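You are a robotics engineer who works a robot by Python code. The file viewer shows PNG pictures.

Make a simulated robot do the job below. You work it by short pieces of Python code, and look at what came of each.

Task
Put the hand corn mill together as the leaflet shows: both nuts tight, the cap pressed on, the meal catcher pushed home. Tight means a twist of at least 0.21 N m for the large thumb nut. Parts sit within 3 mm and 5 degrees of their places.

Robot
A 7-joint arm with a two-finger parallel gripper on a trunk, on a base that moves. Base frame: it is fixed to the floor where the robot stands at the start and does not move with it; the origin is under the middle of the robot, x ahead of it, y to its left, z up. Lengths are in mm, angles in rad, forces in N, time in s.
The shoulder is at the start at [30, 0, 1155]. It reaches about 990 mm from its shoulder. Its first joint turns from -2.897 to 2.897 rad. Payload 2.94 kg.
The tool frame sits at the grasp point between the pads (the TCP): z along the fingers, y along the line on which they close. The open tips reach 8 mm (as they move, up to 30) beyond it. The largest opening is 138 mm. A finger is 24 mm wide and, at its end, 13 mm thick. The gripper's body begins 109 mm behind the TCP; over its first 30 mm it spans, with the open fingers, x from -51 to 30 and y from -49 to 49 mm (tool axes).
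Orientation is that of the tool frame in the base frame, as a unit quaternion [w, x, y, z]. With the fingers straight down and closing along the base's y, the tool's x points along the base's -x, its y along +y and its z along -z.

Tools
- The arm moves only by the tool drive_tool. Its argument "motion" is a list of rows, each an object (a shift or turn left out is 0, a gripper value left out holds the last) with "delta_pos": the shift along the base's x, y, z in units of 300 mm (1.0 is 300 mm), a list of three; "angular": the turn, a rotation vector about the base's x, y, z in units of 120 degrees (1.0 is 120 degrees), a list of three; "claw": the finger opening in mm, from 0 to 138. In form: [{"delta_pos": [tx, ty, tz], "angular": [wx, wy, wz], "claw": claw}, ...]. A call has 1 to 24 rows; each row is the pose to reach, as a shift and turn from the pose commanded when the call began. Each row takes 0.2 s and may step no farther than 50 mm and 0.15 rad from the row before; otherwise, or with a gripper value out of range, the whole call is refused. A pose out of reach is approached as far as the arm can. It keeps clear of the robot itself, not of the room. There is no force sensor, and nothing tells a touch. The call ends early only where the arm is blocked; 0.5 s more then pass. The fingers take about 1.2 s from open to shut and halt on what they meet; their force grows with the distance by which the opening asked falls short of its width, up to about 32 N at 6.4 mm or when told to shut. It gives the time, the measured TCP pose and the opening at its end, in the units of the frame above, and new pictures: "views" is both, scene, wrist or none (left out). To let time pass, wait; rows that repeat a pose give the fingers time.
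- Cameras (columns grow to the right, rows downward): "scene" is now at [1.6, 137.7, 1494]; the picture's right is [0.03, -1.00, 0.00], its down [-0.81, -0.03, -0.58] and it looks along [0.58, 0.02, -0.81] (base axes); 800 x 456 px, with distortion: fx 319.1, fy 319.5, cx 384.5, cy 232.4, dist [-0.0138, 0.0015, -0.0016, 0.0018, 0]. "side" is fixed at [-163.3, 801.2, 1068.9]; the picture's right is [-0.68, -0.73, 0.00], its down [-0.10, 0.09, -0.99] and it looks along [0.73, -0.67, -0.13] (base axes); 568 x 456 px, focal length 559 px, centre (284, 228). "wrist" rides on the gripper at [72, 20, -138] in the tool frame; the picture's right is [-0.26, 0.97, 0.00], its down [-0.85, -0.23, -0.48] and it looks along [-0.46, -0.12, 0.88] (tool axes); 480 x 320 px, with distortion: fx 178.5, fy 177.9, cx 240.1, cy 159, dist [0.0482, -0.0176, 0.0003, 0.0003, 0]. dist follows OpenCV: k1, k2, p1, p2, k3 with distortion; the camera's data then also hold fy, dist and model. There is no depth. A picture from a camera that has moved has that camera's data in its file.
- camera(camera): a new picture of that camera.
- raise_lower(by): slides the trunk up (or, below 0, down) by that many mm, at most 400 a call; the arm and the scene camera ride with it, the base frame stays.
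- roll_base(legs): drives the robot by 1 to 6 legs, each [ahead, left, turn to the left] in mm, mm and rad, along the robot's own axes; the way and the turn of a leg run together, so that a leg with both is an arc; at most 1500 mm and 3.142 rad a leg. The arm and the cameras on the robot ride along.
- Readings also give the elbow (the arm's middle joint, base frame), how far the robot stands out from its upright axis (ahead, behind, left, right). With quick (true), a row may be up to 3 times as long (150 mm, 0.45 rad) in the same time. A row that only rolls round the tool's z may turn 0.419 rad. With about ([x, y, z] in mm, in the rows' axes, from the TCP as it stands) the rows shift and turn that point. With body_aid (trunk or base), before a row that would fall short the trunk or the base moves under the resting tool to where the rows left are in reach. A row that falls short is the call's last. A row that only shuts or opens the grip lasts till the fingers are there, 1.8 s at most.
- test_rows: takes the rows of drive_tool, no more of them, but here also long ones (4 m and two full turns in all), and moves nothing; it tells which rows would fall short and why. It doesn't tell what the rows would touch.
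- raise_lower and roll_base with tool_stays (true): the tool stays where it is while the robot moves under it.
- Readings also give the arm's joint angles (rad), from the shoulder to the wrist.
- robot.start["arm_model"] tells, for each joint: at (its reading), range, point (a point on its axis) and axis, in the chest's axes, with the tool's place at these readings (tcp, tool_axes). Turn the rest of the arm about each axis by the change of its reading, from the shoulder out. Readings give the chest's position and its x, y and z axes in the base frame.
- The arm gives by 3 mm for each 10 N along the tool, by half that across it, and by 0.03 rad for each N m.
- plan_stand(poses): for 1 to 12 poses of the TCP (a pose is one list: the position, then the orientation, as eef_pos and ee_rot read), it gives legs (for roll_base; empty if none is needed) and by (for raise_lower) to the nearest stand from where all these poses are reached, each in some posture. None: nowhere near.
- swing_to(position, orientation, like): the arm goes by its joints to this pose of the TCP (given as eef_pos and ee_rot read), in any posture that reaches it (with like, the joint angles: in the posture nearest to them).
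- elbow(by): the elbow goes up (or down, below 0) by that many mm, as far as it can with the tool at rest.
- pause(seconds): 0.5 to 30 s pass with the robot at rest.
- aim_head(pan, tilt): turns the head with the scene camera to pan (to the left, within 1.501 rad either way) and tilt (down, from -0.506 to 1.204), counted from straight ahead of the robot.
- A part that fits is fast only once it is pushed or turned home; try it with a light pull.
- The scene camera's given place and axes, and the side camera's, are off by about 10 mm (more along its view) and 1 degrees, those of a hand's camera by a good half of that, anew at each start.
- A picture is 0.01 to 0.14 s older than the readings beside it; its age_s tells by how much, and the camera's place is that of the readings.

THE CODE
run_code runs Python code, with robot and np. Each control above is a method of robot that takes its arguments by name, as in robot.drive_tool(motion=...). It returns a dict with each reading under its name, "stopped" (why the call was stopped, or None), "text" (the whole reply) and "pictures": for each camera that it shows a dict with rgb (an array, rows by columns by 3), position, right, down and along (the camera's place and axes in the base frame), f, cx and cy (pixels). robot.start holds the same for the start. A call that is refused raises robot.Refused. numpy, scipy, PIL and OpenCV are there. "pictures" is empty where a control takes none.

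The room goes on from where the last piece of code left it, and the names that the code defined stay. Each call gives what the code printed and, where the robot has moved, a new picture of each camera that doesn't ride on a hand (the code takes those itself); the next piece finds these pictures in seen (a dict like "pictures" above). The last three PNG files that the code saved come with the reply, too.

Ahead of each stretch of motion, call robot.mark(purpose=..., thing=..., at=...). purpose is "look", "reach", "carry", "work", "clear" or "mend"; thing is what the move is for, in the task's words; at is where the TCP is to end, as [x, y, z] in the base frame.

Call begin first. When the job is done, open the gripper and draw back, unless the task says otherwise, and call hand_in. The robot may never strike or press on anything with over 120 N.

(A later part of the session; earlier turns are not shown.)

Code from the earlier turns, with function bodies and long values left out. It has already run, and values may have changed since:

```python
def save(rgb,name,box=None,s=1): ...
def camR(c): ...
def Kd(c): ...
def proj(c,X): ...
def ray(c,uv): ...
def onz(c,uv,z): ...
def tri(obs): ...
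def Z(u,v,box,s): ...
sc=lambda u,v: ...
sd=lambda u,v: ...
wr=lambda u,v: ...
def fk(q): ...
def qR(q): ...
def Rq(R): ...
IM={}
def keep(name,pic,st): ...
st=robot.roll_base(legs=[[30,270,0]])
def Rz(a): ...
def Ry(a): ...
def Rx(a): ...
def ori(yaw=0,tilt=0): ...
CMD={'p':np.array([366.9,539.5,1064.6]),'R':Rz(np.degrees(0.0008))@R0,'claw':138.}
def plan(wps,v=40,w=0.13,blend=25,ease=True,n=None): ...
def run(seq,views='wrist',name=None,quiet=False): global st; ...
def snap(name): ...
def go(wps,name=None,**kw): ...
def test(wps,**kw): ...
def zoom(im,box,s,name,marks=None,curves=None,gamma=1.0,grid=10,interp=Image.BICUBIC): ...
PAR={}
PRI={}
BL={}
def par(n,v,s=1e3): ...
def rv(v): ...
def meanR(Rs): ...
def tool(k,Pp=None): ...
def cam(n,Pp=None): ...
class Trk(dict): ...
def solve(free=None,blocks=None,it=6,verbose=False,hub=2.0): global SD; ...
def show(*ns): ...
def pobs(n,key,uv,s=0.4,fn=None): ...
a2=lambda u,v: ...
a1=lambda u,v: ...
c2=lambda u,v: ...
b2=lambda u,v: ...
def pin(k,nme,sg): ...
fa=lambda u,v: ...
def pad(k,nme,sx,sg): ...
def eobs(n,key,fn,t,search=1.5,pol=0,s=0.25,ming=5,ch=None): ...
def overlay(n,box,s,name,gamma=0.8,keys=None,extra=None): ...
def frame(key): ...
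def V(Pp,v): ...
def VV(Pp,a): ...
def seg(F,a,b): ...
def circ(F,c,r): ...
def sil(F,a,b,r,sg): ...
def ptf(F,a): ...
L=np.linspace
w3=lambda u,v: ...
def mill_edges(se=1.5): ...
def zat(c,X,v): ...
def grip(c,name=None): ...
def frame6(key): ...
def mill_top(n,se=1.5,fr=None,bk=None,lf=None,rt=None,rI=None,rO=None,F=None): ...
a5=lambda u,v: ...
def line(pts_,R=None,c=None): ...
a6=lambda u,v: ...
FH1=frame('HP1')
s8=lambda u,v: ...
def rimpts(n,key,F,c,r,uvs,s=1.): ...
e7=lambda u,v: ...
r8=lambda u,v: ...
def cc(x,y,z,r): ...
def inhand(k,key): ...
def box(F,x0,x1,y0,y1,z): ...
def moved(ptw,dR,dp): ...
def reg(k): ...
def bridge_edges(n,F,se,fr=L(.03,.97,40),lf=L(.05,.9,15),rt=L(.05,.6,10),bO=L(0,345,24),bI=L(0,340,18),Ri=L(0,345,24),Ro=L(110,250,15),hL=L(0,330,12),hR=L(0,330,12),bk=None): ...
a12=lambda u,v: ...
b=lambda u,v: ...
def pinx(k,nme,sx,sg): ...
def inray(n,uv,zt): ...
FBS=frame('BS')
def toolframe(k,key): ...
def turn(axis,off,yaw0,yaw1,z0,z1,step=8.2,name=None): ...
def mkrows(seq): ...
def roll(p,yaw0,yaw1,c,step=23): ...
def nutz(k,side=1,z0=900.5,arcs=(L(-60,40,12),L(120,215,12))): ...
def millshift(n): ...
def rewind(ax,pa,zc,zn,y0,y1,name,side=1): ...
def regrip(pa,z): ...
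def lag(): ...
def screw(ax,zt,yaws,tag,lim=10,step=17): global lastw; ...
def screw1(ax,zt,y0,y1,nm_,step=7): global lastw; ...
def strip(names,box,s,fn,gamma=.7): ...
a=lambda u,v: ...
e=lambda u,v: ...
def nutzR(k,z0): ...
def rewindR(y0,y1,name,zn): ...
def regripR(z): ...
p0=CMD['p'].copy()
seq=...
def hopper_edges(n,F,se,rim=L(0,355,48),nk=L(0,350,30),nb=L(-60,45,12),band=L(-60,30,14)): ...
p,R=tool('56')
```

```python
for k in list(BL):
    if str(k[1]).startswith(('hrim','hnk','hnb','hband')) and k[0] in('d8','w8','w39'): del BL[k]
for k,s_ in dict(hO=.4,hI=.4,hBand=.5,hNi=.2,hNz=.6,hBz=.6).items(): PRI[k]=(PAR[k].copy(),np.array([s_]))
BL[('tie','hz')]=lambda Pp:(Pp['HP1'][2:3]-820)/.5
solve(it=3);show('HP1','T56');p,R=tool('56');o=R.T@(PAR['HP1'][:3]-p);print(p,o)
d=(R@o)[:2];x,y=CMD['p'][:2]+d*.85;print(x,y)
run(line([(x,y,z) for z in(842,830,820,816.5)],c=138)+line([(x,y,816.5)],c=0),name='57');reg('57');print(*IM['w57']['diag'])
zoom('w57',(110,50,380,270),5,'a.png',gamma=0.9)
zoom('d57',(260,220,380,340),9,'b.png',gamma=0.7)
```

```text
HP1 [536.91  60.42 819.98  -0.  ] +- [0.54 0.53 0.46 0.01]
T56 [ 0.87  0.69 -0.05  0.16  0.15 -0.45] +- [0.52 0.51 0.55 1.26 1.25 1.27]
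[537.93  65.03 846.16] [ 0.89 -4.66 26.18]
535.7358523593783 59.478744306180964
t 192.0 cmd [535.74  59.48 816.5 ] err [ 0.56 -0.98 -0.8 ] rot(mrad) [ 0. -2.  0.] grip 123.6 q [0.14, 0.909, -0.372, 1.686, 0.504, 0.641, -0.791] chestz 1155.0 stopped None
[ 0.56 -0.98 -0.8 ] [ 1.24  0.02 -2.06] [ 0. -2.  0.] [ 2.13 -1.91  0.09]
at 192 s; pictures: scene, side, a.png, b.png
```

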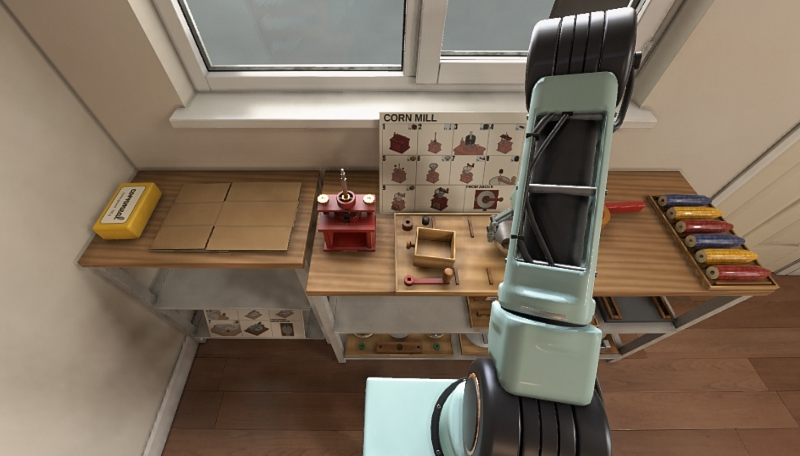

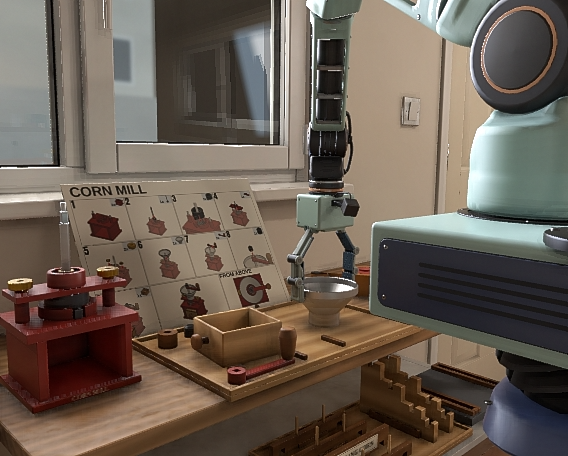

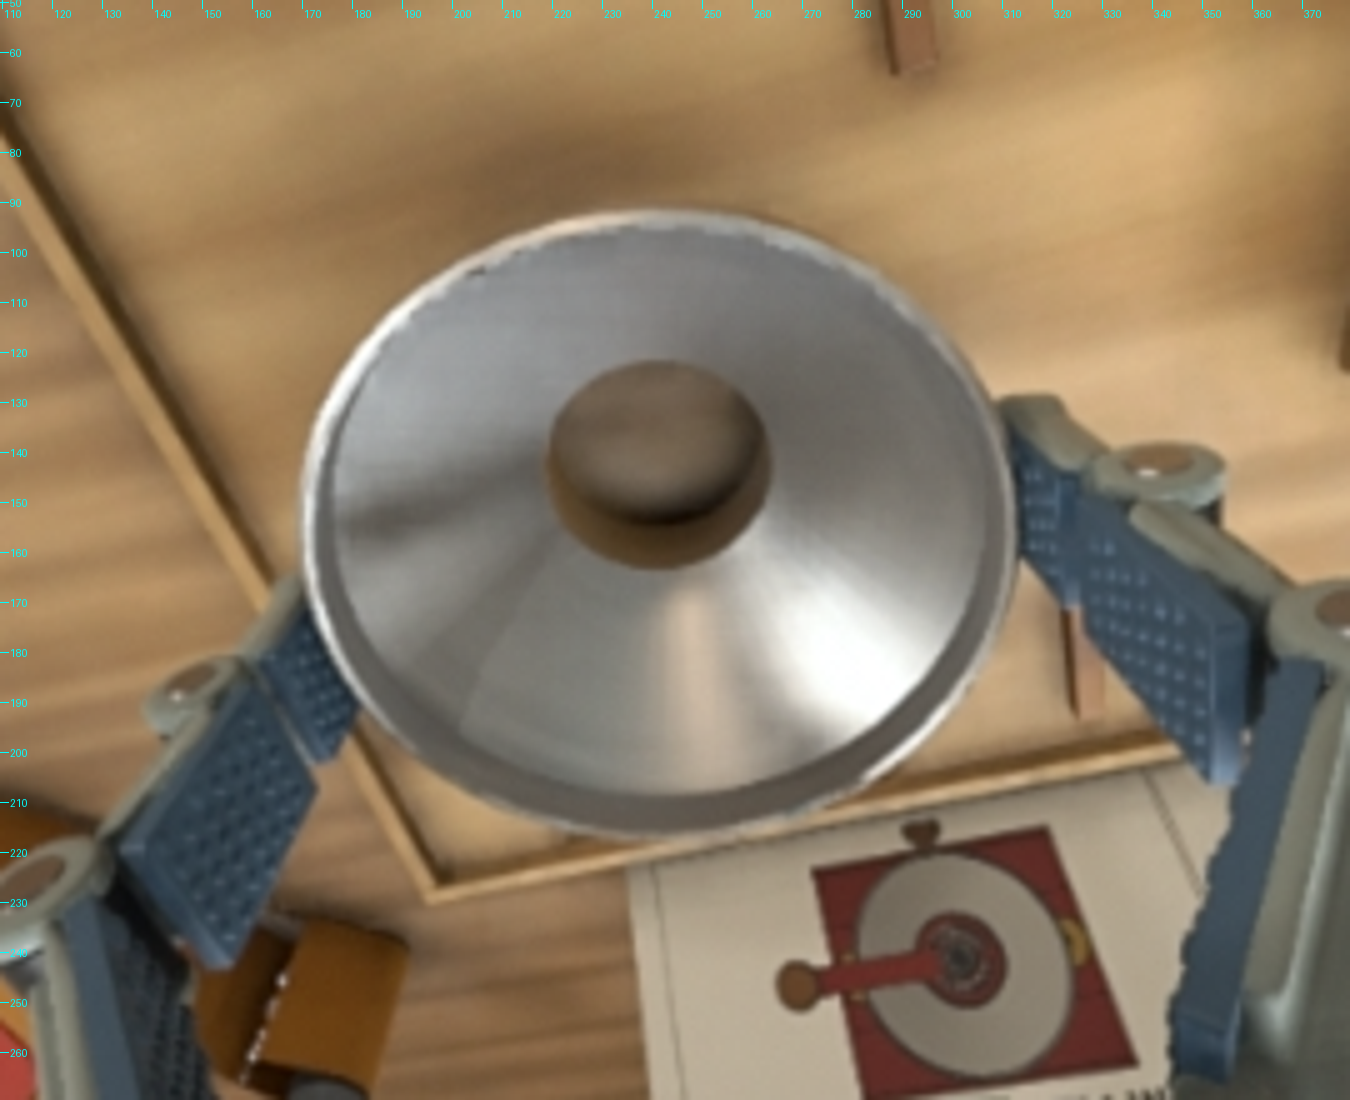

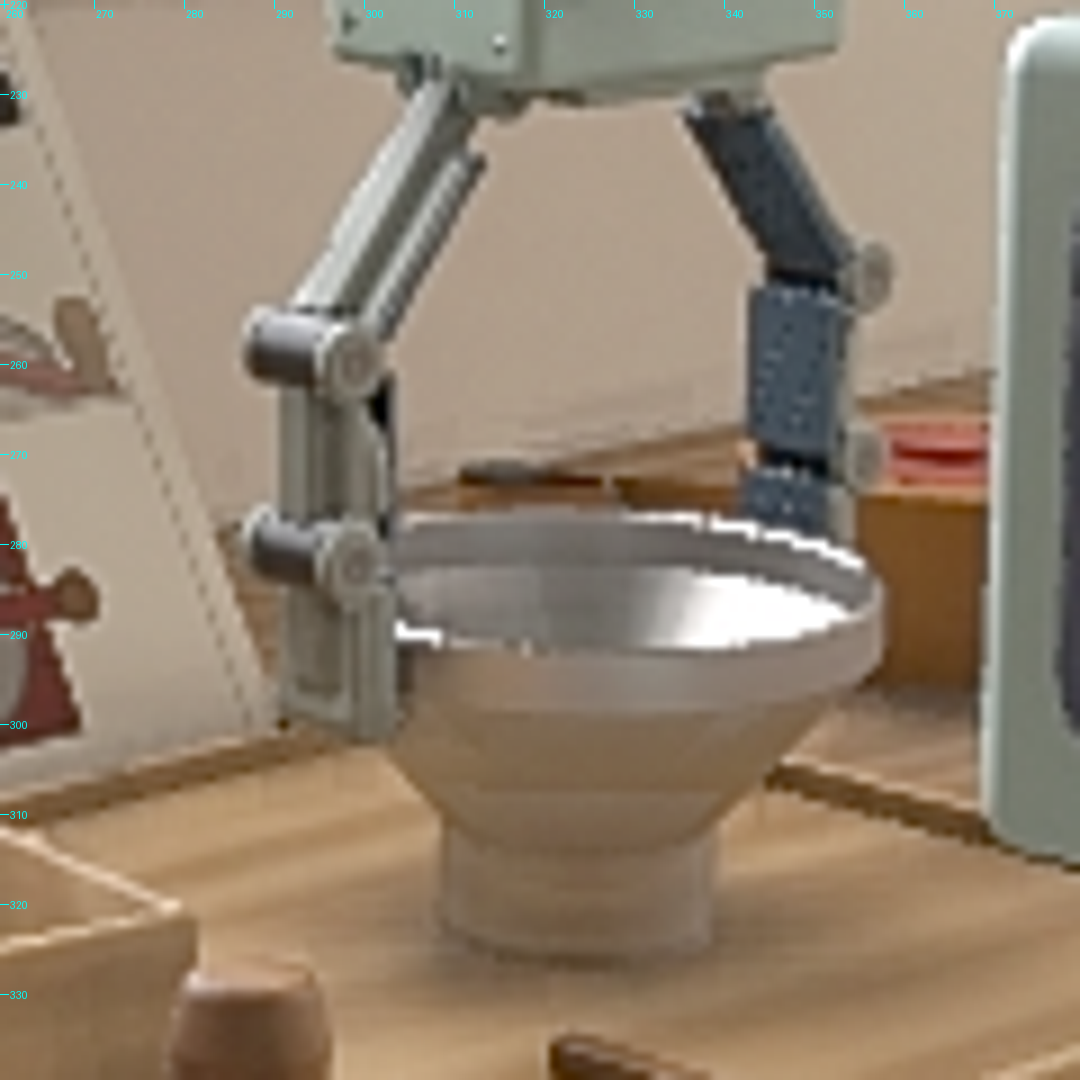

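```python
import inspect
print(CMD)
show('HP0','HP1','hO','hI','hN','hNi','hNz','hBz','hBand','M','BS','SM','BbO','BbZ','T57')
zoom('w57',(0,0,480,320),2,'a.png',grid=40,gamma=.8)
zoom('s57',(0,0,800,456),2,'b.png',grid=40,gamma=.8)
zoom('d57',(0,0,568,456),2,'c.png',grid=40,gamma=.8)
```

```text
{'p': array([535.74,  59.48, 816.5 ]), 'R': array([[-1.,  0.,  0.],
       [ 0.,  1.,  0.],
       [ 0.,  0., -1.]]), 'claw': 0}
HP0 [551.21 111.87 819.73   0.  ] +- None
HP1 [536.91  60.42 819.98  -0.  ] +- [0.54 0.53 0.46 0.01]
hO [62.] +- [0.25]
hI [59.58] +- [0.32]
hN [26.11] +- [0.24]
hNi [25.61] +- [0.12]
hNz [-50.78] +- [0.47]
hBz [-71.78] +- [0.48]
hBand [-11.28] +- [0.41]
M [589.25 515.32 840.72   1.03] +- [0.25 0.21 0.48 0.07]
BS [589.59 515.39 880.89   1.17] +- [0.26 0.22 0.47 0.12]
SM [588.33 515.82 994.31   0.    -0.18  -0.3 ] +- [0.47 0.38 0.61 0.01 0.17 0.2 ]
BbO [10.07] +- [0.07]
BbZ [20.25] +- [0.23]
T57 [0. 0. 0. 0. 0. 0.] +- None
at 192 s; pictures: a.png, b.png, c.png
```

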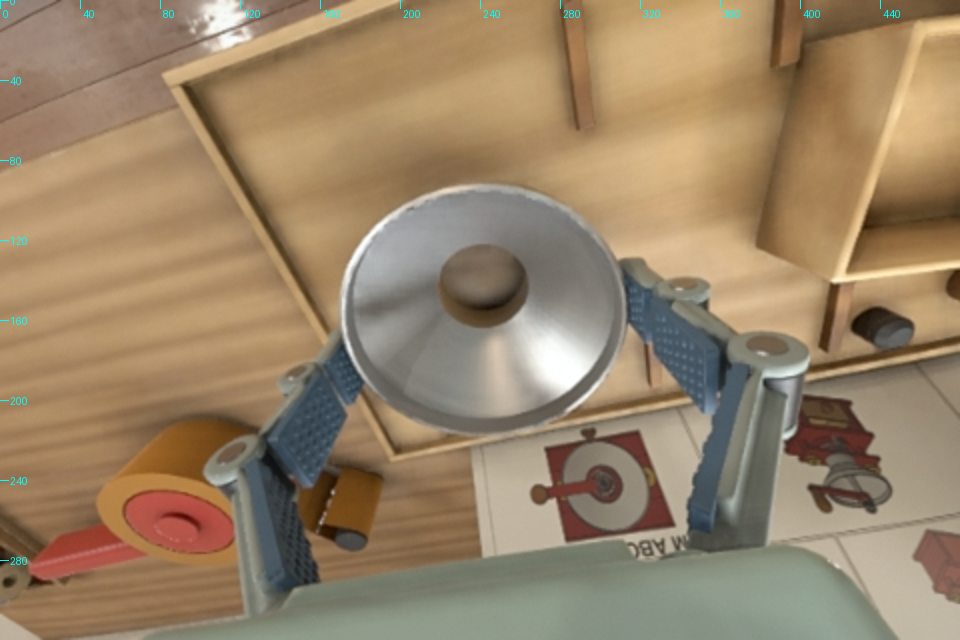

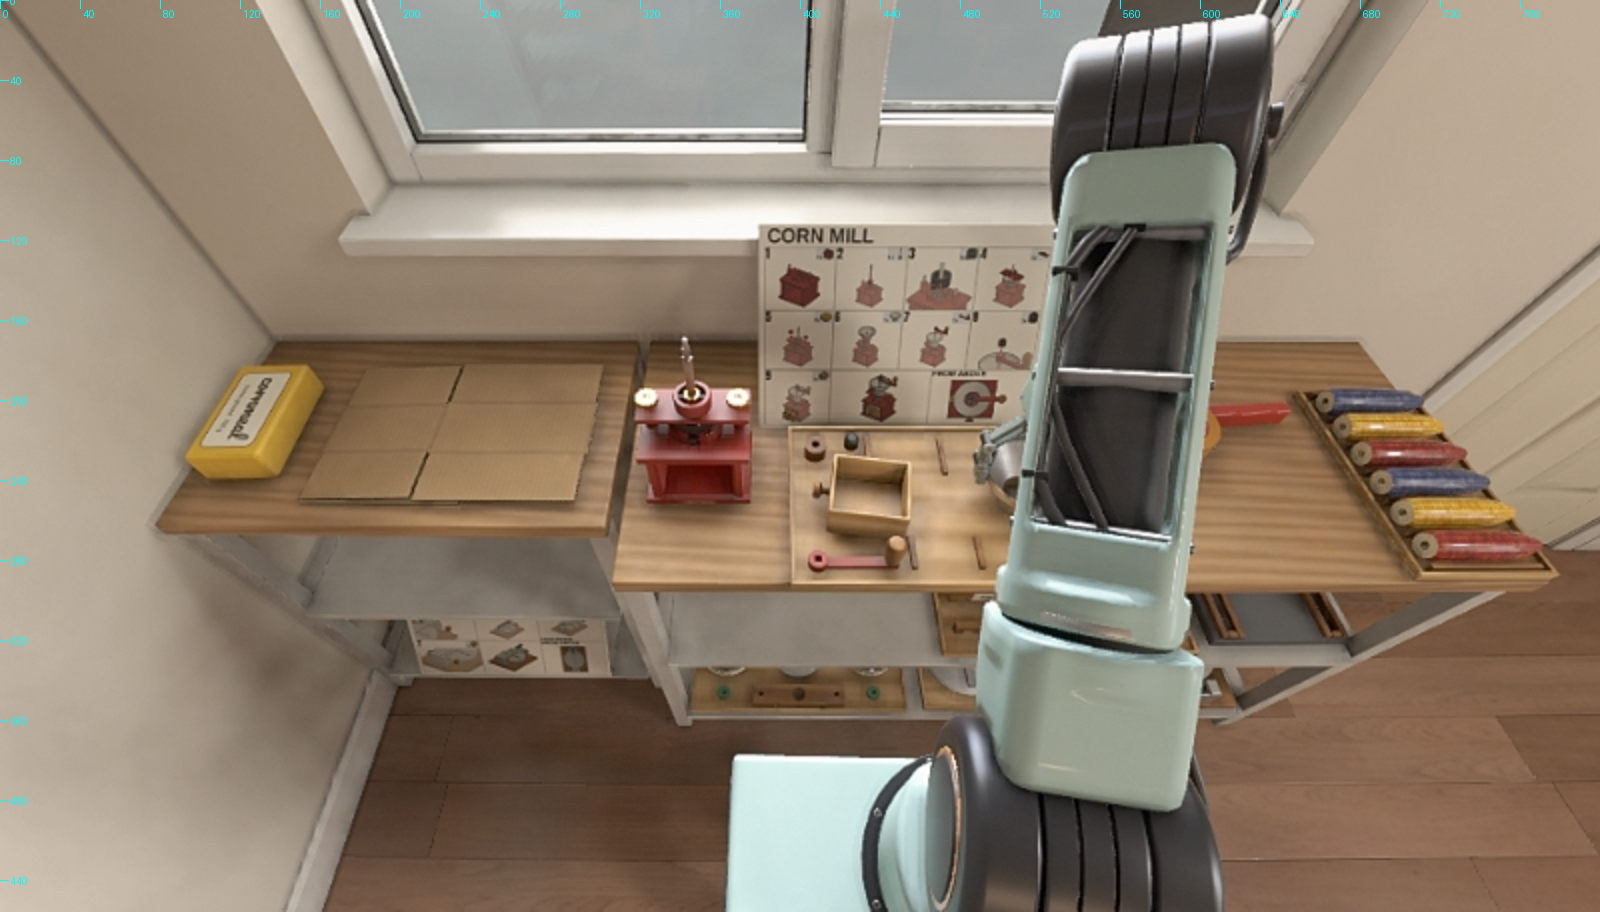

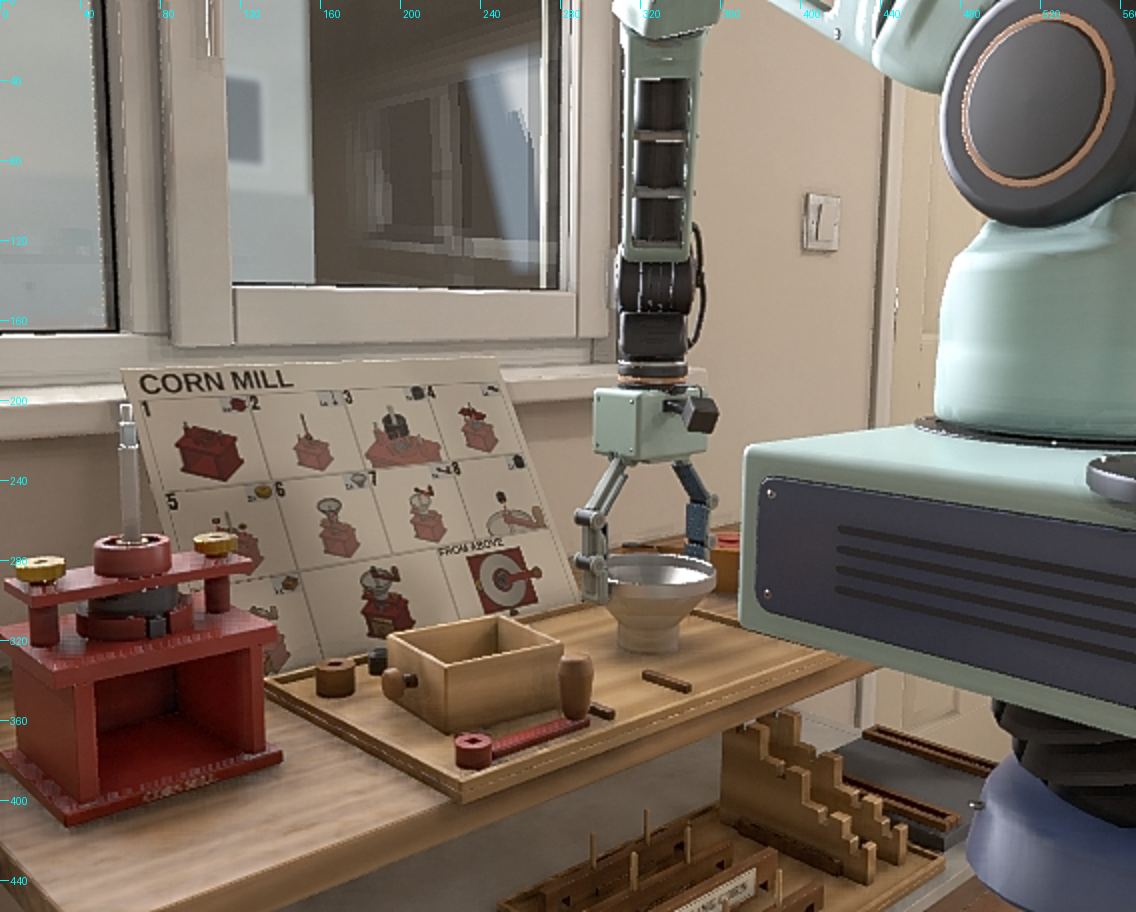

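```python
par('HH57',[536.9,60.4,820,0,0,0],[5,5,2,.01,1,1]);F57=frame6('HH57')
for se in (2.5,1.5):
    hopper_edges('w57',F57,se);solve(it=3,free=['HH57'])
p57,R57=tool('57');print(PAR['HH57'],p57,PAR['HH57'][:3]-p57)
off=PAR['HH57'][:3]-p57
tgt=np.array([589.4,515.4,0])-np.r_[off[:2],0]
robot.mark(purpose='carry',thing='hopper',at=[float(tgt[0]),float(tgt[1]),948.])
go([((535.74,59.48,880),None,None),((560,330,1080),None,None),((tgt[0],tgt[1]-45,1083),None,None),((tgt[0],tgt[1],1078),None,None)],name='58',blend=35,v=40)
reg('58')
zoom('w58',(0,0,480,320),2,'a.png',grid=40,gamma=.8)
zoom('d58',(0,60,220,420),3,'b.png',grid=20,gamma=.8)
```

```text
[536.02  59.61 820.19   0.    -0.76   0.26] [536.5   59.02 815.29] [-0.48  0.6   4.89]
t 195.8 cmd [ 589.88  514.8  1078.  ] err [ 1.92 -0.4   1.1 ] rot(mrad) [-2.  0. -2.] grip 123.6 q [-0.698, 0.672, -0.443, 1.246, 0.283, 1.285, 0.26] chestz 1155.2 stopped None
at 196 s; pictures: scene, side, a.png, b.png
```

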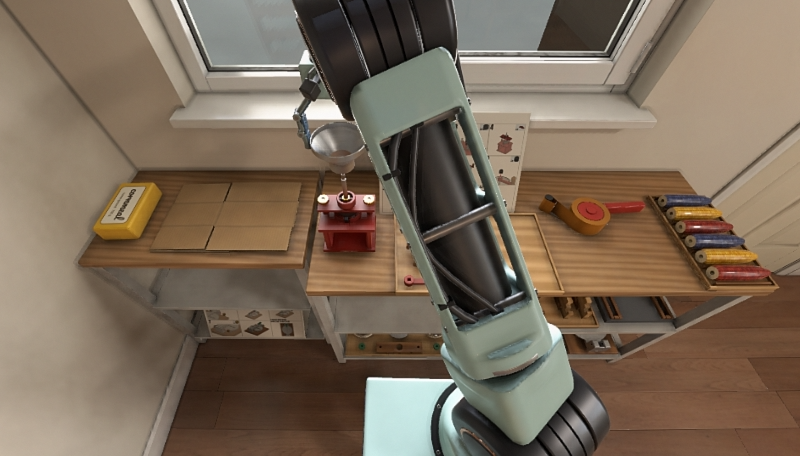

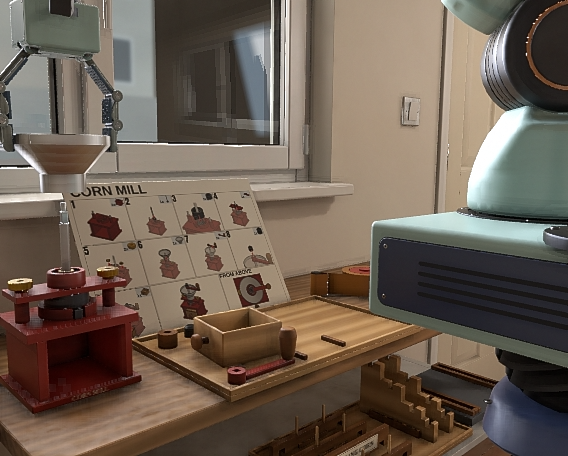

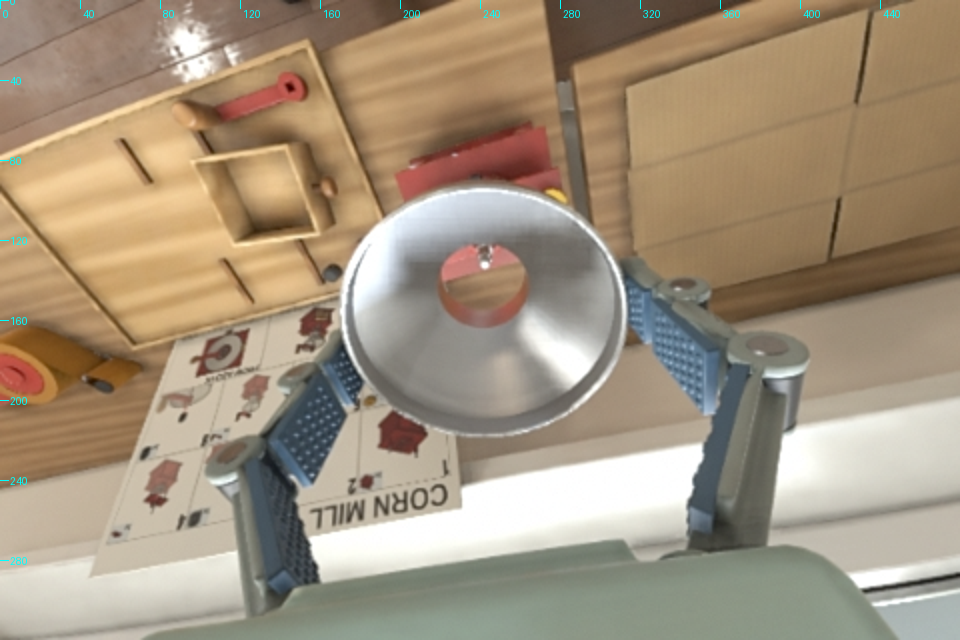

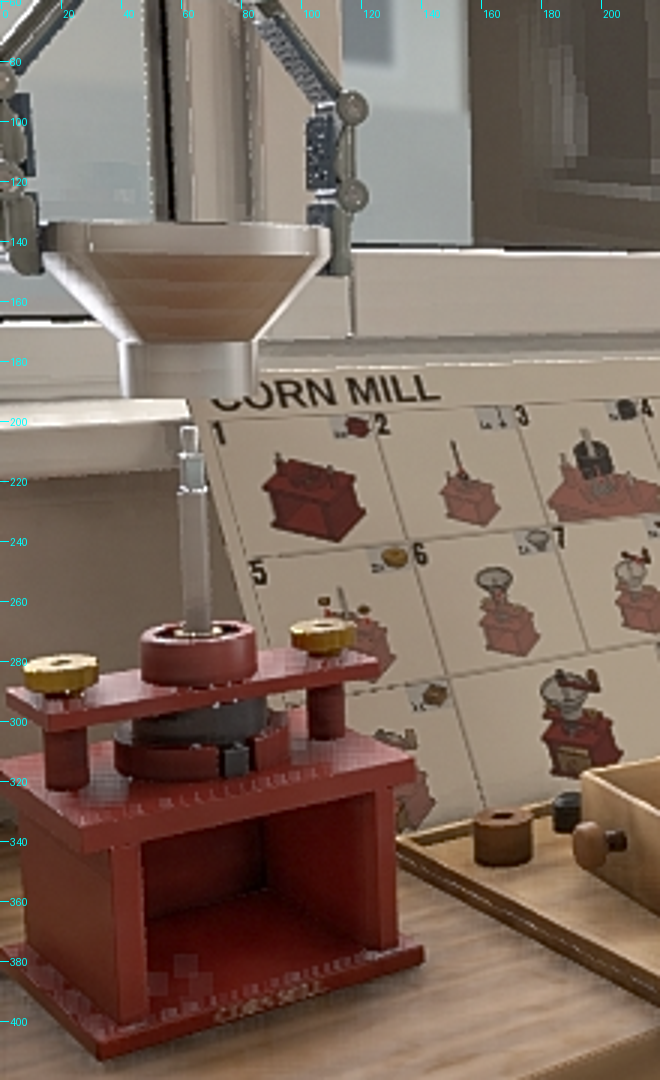

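```python
p58,R58=tool('58')
par('HH58',list(p58+off)+[0,0,0],[2,2,2,.01,2,2]);F58=frame6('HH58')
for se in (2.5,1.5):
    hopper_edges('w58',F58,se);solve(it=3,free=['HH58'])
print(PAR['HH58'],PAR['HH58'][:3]-p58)
par('hNo',[28.5],1)
for se in (2,1.2):
    eobs('d58','nL',sil(F58,(0,0,-54),(0,0,-69),'hNo',1),L(0,1,6),search=se)
    eobs('d58','nR',sil(F58,(0,0,-54),(0,0,-69),'hNo',-1),L(0,1,6),search=se)
    eobs('d58','rim',circ(F58,(0,0,0),'hO'),L(110,210,12),search=se,s=.4)
    eobs('d58','bot',circ(F58,(0,0,'hBz'),'hNo'),L(110,210,10),search=se,s=.4)
    solve(it=3,free=['HH58','hNo','T58'])
show('HH58','hNo','T58')
p58,R58=tool('58');print(PAR['HH58'][:3]-p58)
overlay('d58',(0,110,130,230),7,'b.png')
overlay('w58',(160,80,330,230),6,'a.png')
```

```text
[ 591.42  513.22 1084.06    0.      0.78    1.25] [-0.14 -0.86  5.52]
HH58 [ 591.55  514.13 1083.1    -0.      0.64    1.24] +- [0.65 0.36 0.24 0.01 0.26 0.22]
hNo [27.42] +- [0.1]
T58 [ 0.06  0.79 -0.81 -0.02  0.05  0.  ] +- [0.62 0.28 0.4  1.28 1.29 1.3 ]
[-0.05 -0.74  5.37]
at 196 s; pictures: b.png, a.png
```

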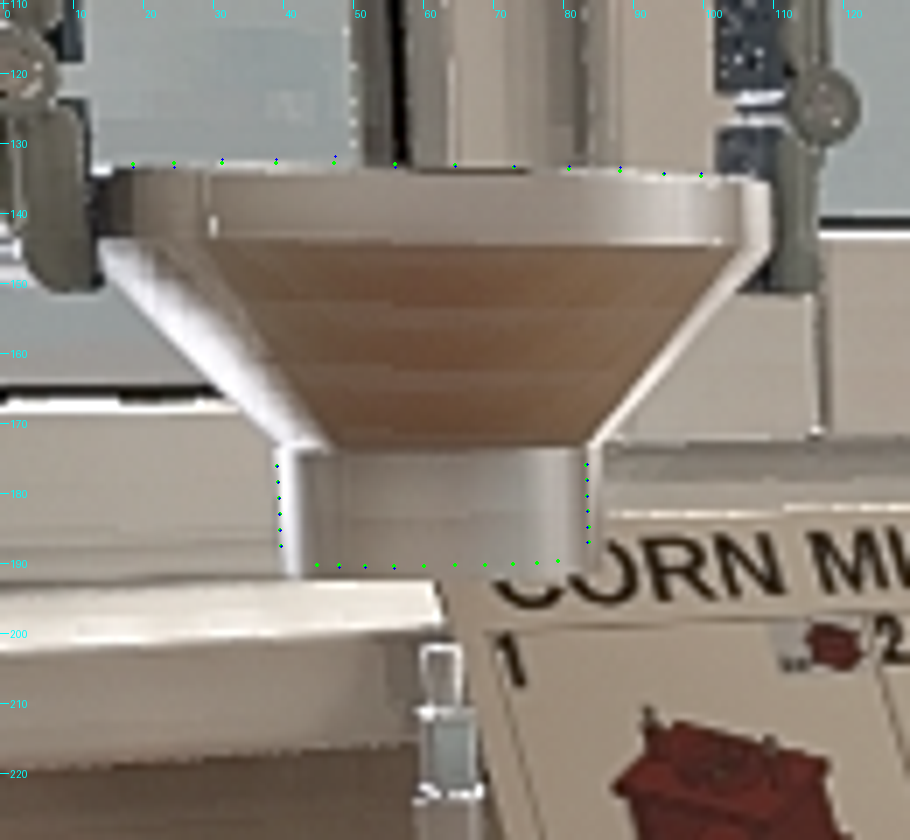

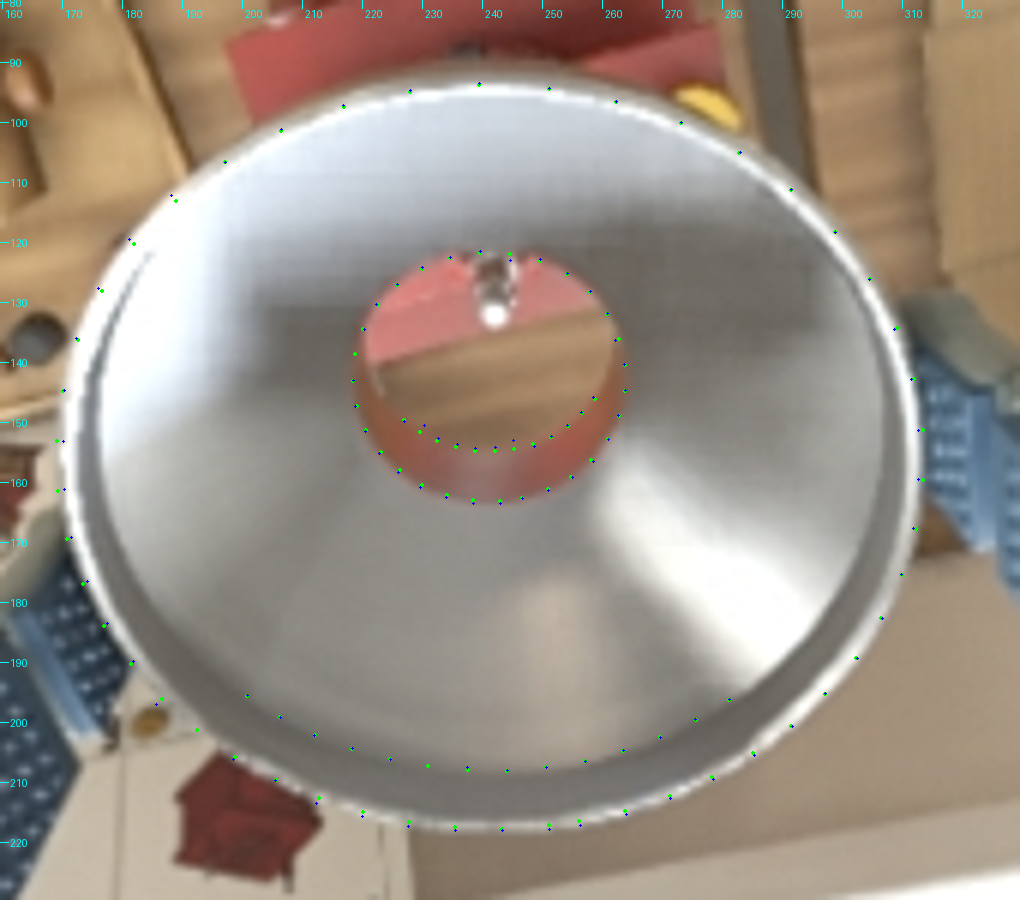

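```python
bot=F58(PAR,np.array([[0,0,-72.]]))[0];print(bot)
dR=rv([-np.radians(.5)*1e3,-np.radians(1.1)*1e3,0])
pn,Rn=moved(bot,dR,np.array([589.5,515.4,909.])-bot+np.array([0.8,0,0.5]))
print(pn)
go([(pn,Rn,None)],name='59',v=30)
reg('59')
p59,R59=tool('59');p58,R58=tool('58')
h=p59+R59@R58.T@(PAR['HH58'][:3]-p58)
par('HH59',list(h)+[0,0.1,0.1],[1,1,1,.01,1,1]);F59=frame6('HH59')
for se in (2,1.2):
    hopper_edges('w59',F59,se,nb=None)
    eobs('d59','nL',sil(F59,(0,0,-54),(0,0,-69),'hNo',1),L(0,1,6),search=se)
    eobs('d59','nR',sil(F59,(0,0,-54),(0,0,-69),'hNo',-1),L(0,1,6),search=se)
    solve(it=3,free=['HH59','T59'])
show('HH59','T59');print(F59(PAR,np.array([[0,0,-72.]])))
t=L(0,360,73)
ex=[circ(FBS,(0,0,'BbZ'),'BR')(PAR,t,None),circ(F59,(0,0,-72),'hNo')(PAR,t,None)]
overlay('d59',(0,190,130,310),7,'b.png',extra=ex)
overlay('w59',(200,100,285,180),11,'a.png',extra=ex[:1])
```

```text
[ 589.99  514.93 1011.12]
[588.9  515.85 976.37]
t 197.2 cmd [588.9  515.85 976.37] err [ 1.7  -1.25 -0.67] rot(mrad) [-1.27 -2.8  -0.  ] grip 123.6 q [-0.703, 0.761, -0.405, 1.396, 0.302, 1.031, 0.246] chestz 1155.2 stopped None
HH59 [589.77 513.51 980.58   0.     0.12  -0.33] +- [0.56 0.39 0.62 0.01 0.33 0.33]
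T59 [-0.44 -0.65  0.04 -0.18  0.19 -0.  ] +- [0.54 0.28 0.59 1.29 1.3  1.3 ]
[[590.19 513.66 908.58]]
at 197 s; pictures: scene, side, b.png, a.png
```

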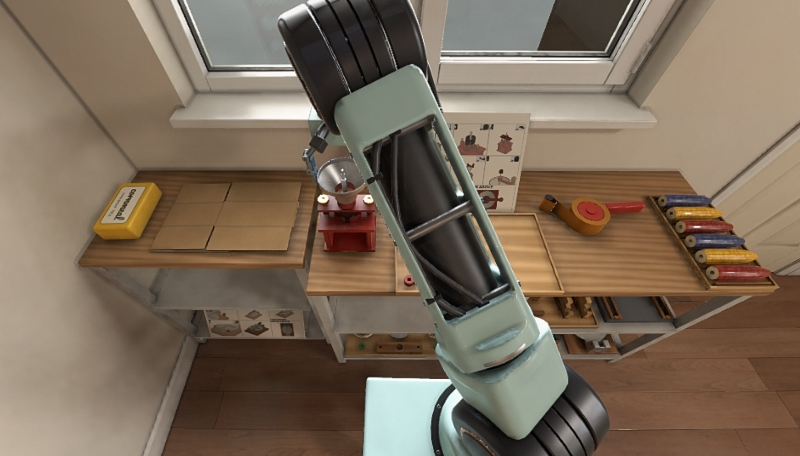

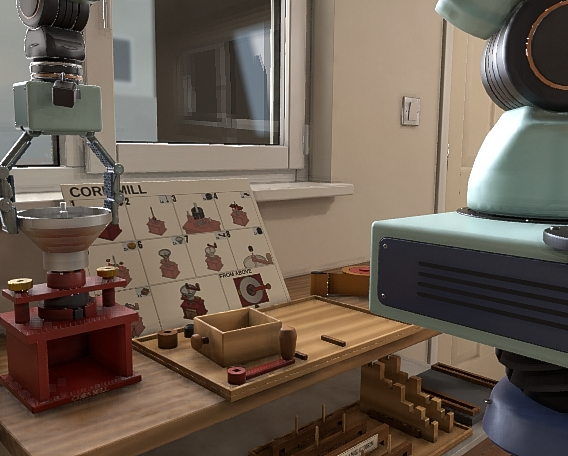

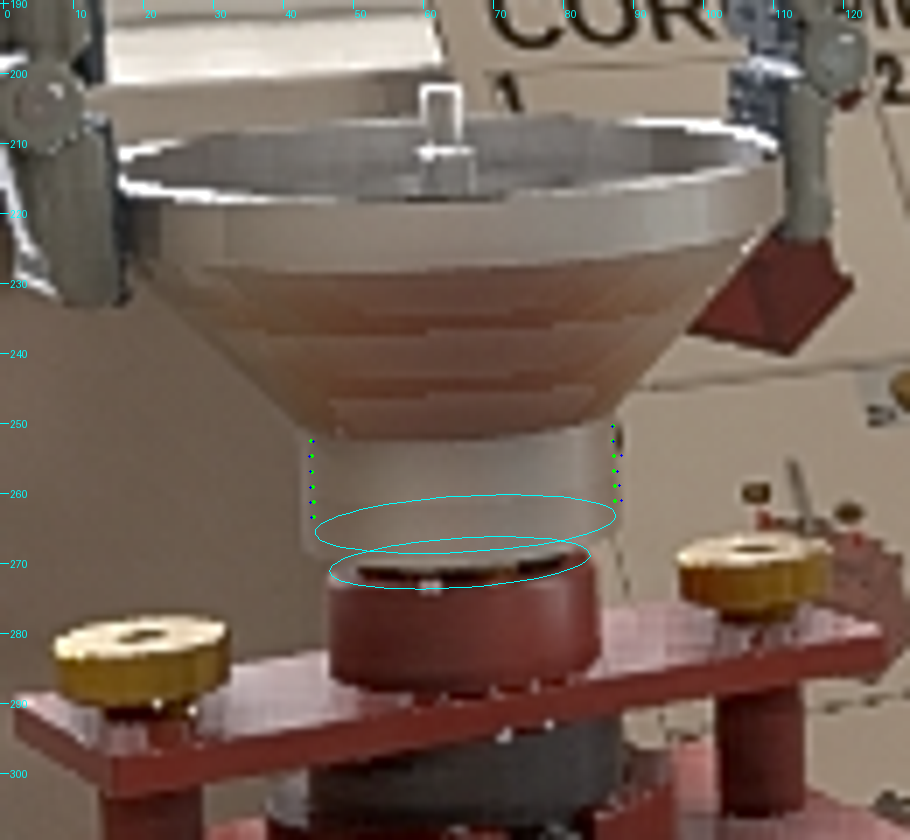

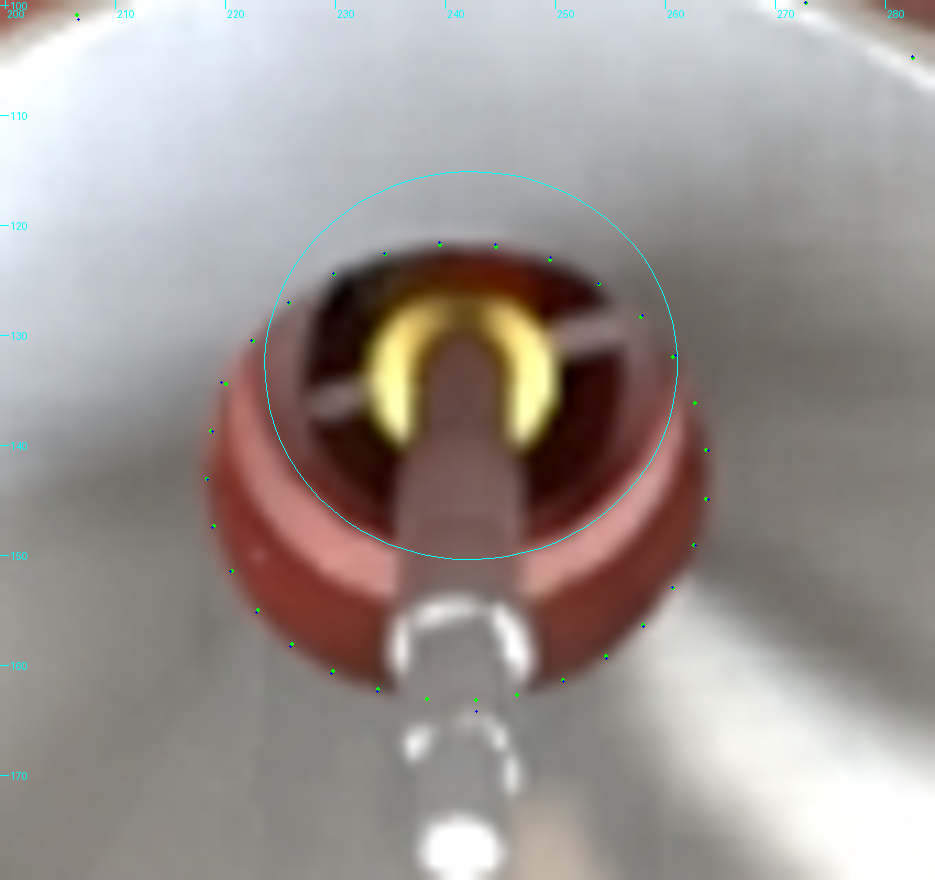

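```python
p0=CMD['p']+np.array([-0.6,1.6,0])
run(line([p0+[0,0,-1],p0+[0,0,-5],p0+[0,0,-9],p0+[0,0,-13],p0+[0,0,-17]]),name='60')
reg('60');print(millshift('d60'))
zoom('d60',(0,200,130,320),7,'b.png',gamma=.8)
zoom('w60',(200,100,285,190),10,'a.png',gamma=.8)
```

```text
t 198.7 cmd [588.3  517.45 959.37] err [ 0.9   0.25 -1.37] rot(mrad) [-3.25 -2.81 -2.02] grip 123.6 q [-0.719, 0.785, -0.422, 1.414, 0.33, 0.998, 0.232] chestz 1154.2 stopped None
[-0.12 -0.15 -0.02 -0.01]
at 199 s; pictures: scene, side, b.png, a.png
```

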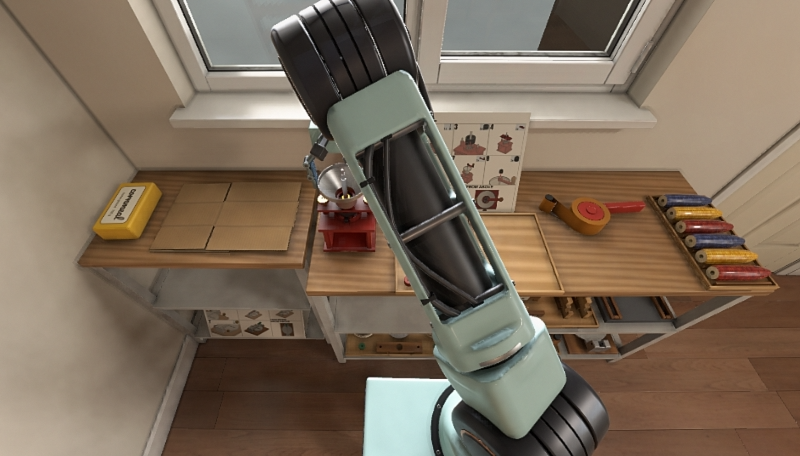

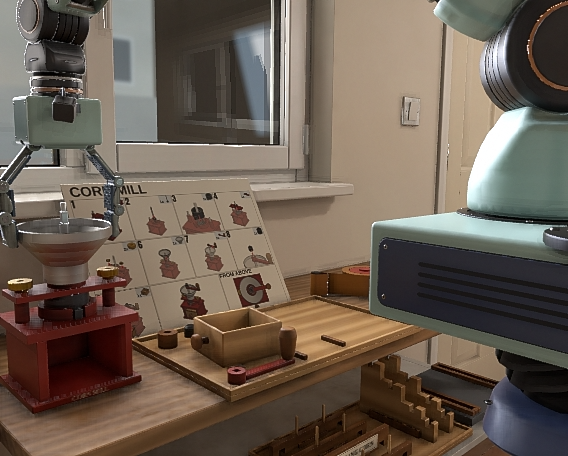

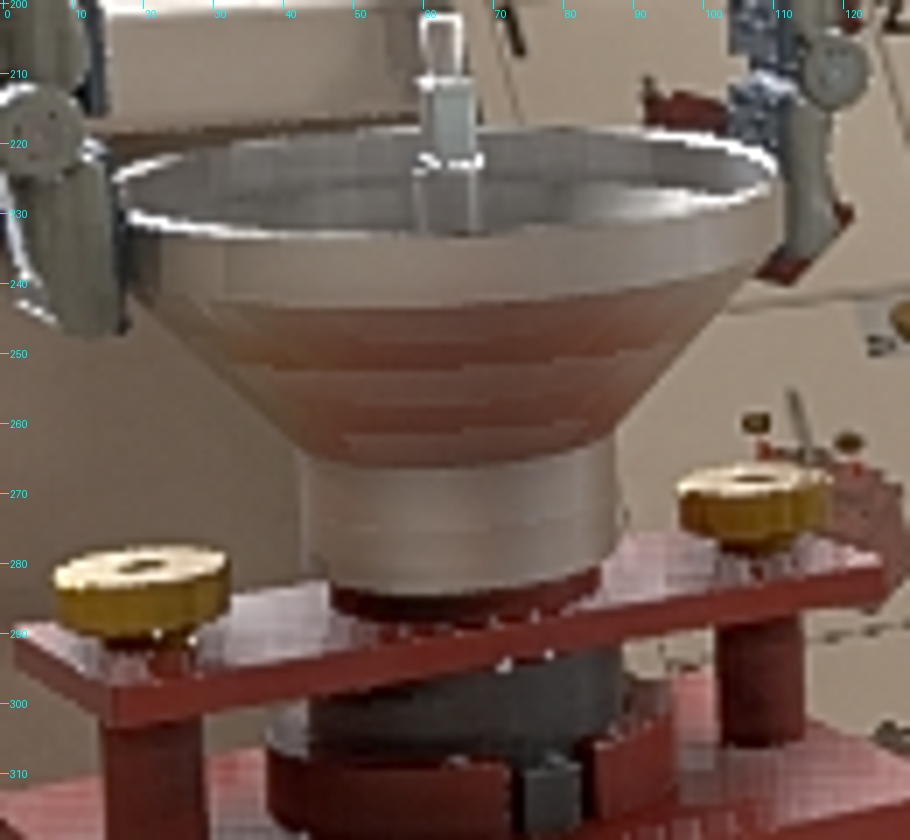

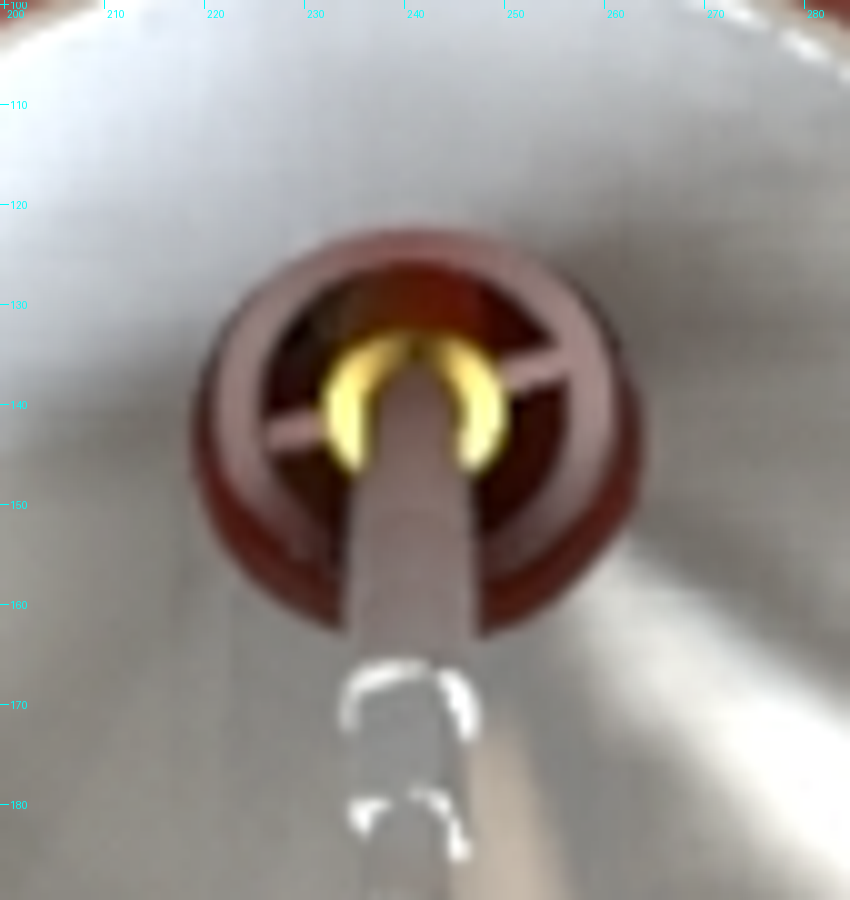

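```python
p0=CMD['p'].copy()
run(line([p0+[0,0,-4],p0+[0,0,-8],p0+[0,0,-11],p0+[0,0,-12.5]]),name='61')
reg('61');print(millshift('d61'))
zoom('d61',(0,200,130,320),7,'b.png',gamma=.8)
zoom('w61',(200,100,285,190),10,'a.png',gamma=.8)
```

```text
t 199.8 cmd [588.3  517.45 946.87] err [ 2.2  -1.35  3.83] rot(mrad) [-3.27 -2.8  -0.02] grip 123.6 q [-0.714, 0.799, -0.415, 1.412, 0.332, 0.986, 0.23] chestz 1154.4 stopped None
[-0.1  -0.13 -0.01 -0.03]
at 200 s; pictures: scene, side, b.png, a.png
```

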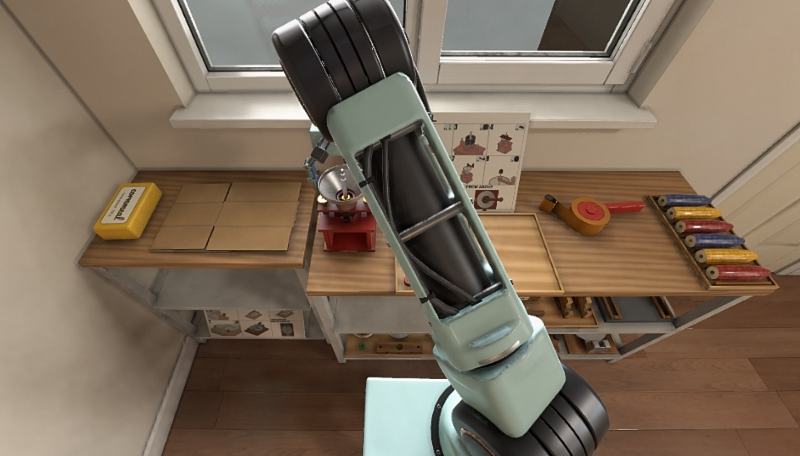

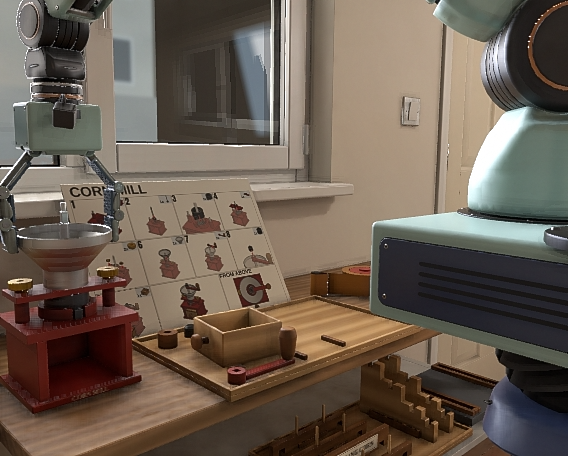

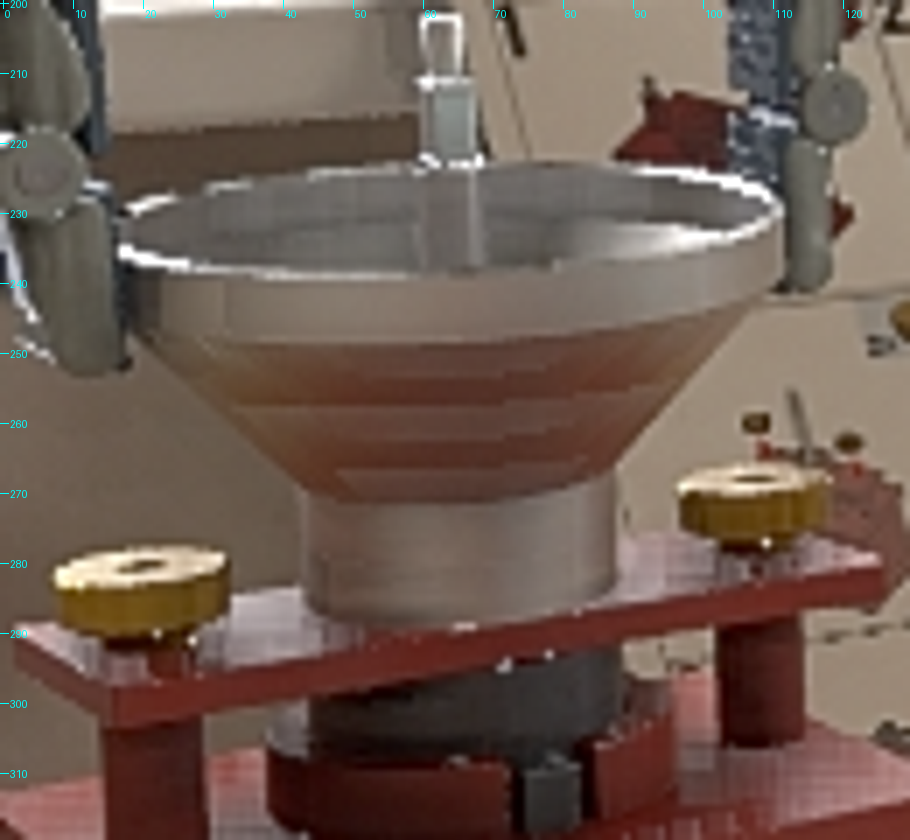

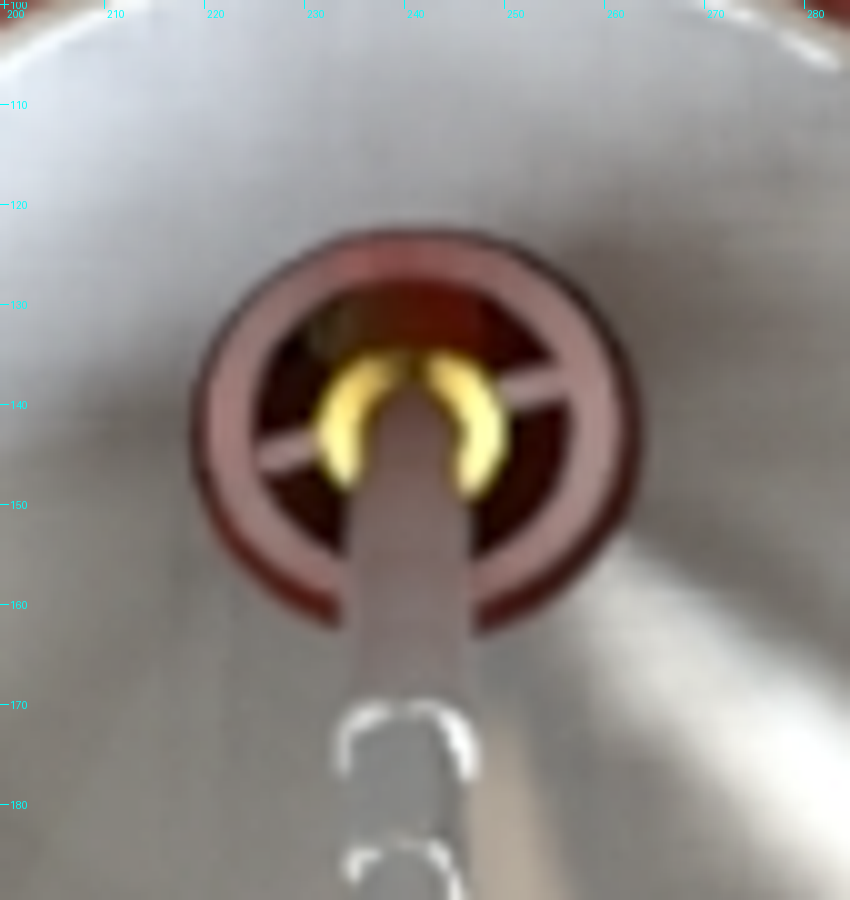

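```python
t=L(100,220,40)
ex=[circ(FBS,(0,0,0),29)(PAR,t,None)]
overlay('d61',(30,255,100,300),13,'b.png',extra=ex)
par('HH61',[589.5,515.4,955.5,0,0,0],[2,2,3,.01,2,2]);F61=frame6('HH61')
for se in (2,1.2):
    hopper_edges('w61',F61,se,nb=None)
    solve(it=3,free=['HH61'])
show('HH61','BX')
for k in ['w58','w59','w61','d61','s57']:
    print(k,proj(cam(k),np.array([PAR['crankhole'],PAR['knobtop'],PAR['cap']])))
zoom('w58',(75,25,165,85),11,'a.png',gamma=.9)
zoom('d61',(215,315,315,395),10,'c.png',gamma=.8)
```

```text
HH61 [589.63 515.26 955.44   0.     0.28  -1.03] +- [0.21 0.28 0.39 0.01 0.35 0.35]
BX [28.24] +- None
w58 [[144.13  42.56]
 [ 90.44  56.86]
 [164.51 137.21]]
w59 [[113.44  33.47]
 [ 39.69  53.23]
 [147.55 152.31]]
w61 [[101.5   31.46]
 [ 20.93  53.29]
 [141.   157.9 ]]
d61 [[236.23 369.84]
 [287.24 327.52]
 [189.89 325.59]]
s57 [[408.77 278.95]
 [448.24 271.19]
 [425.44 218.69]]
at 200 s; pictures: b.png, a.png, c.png
```

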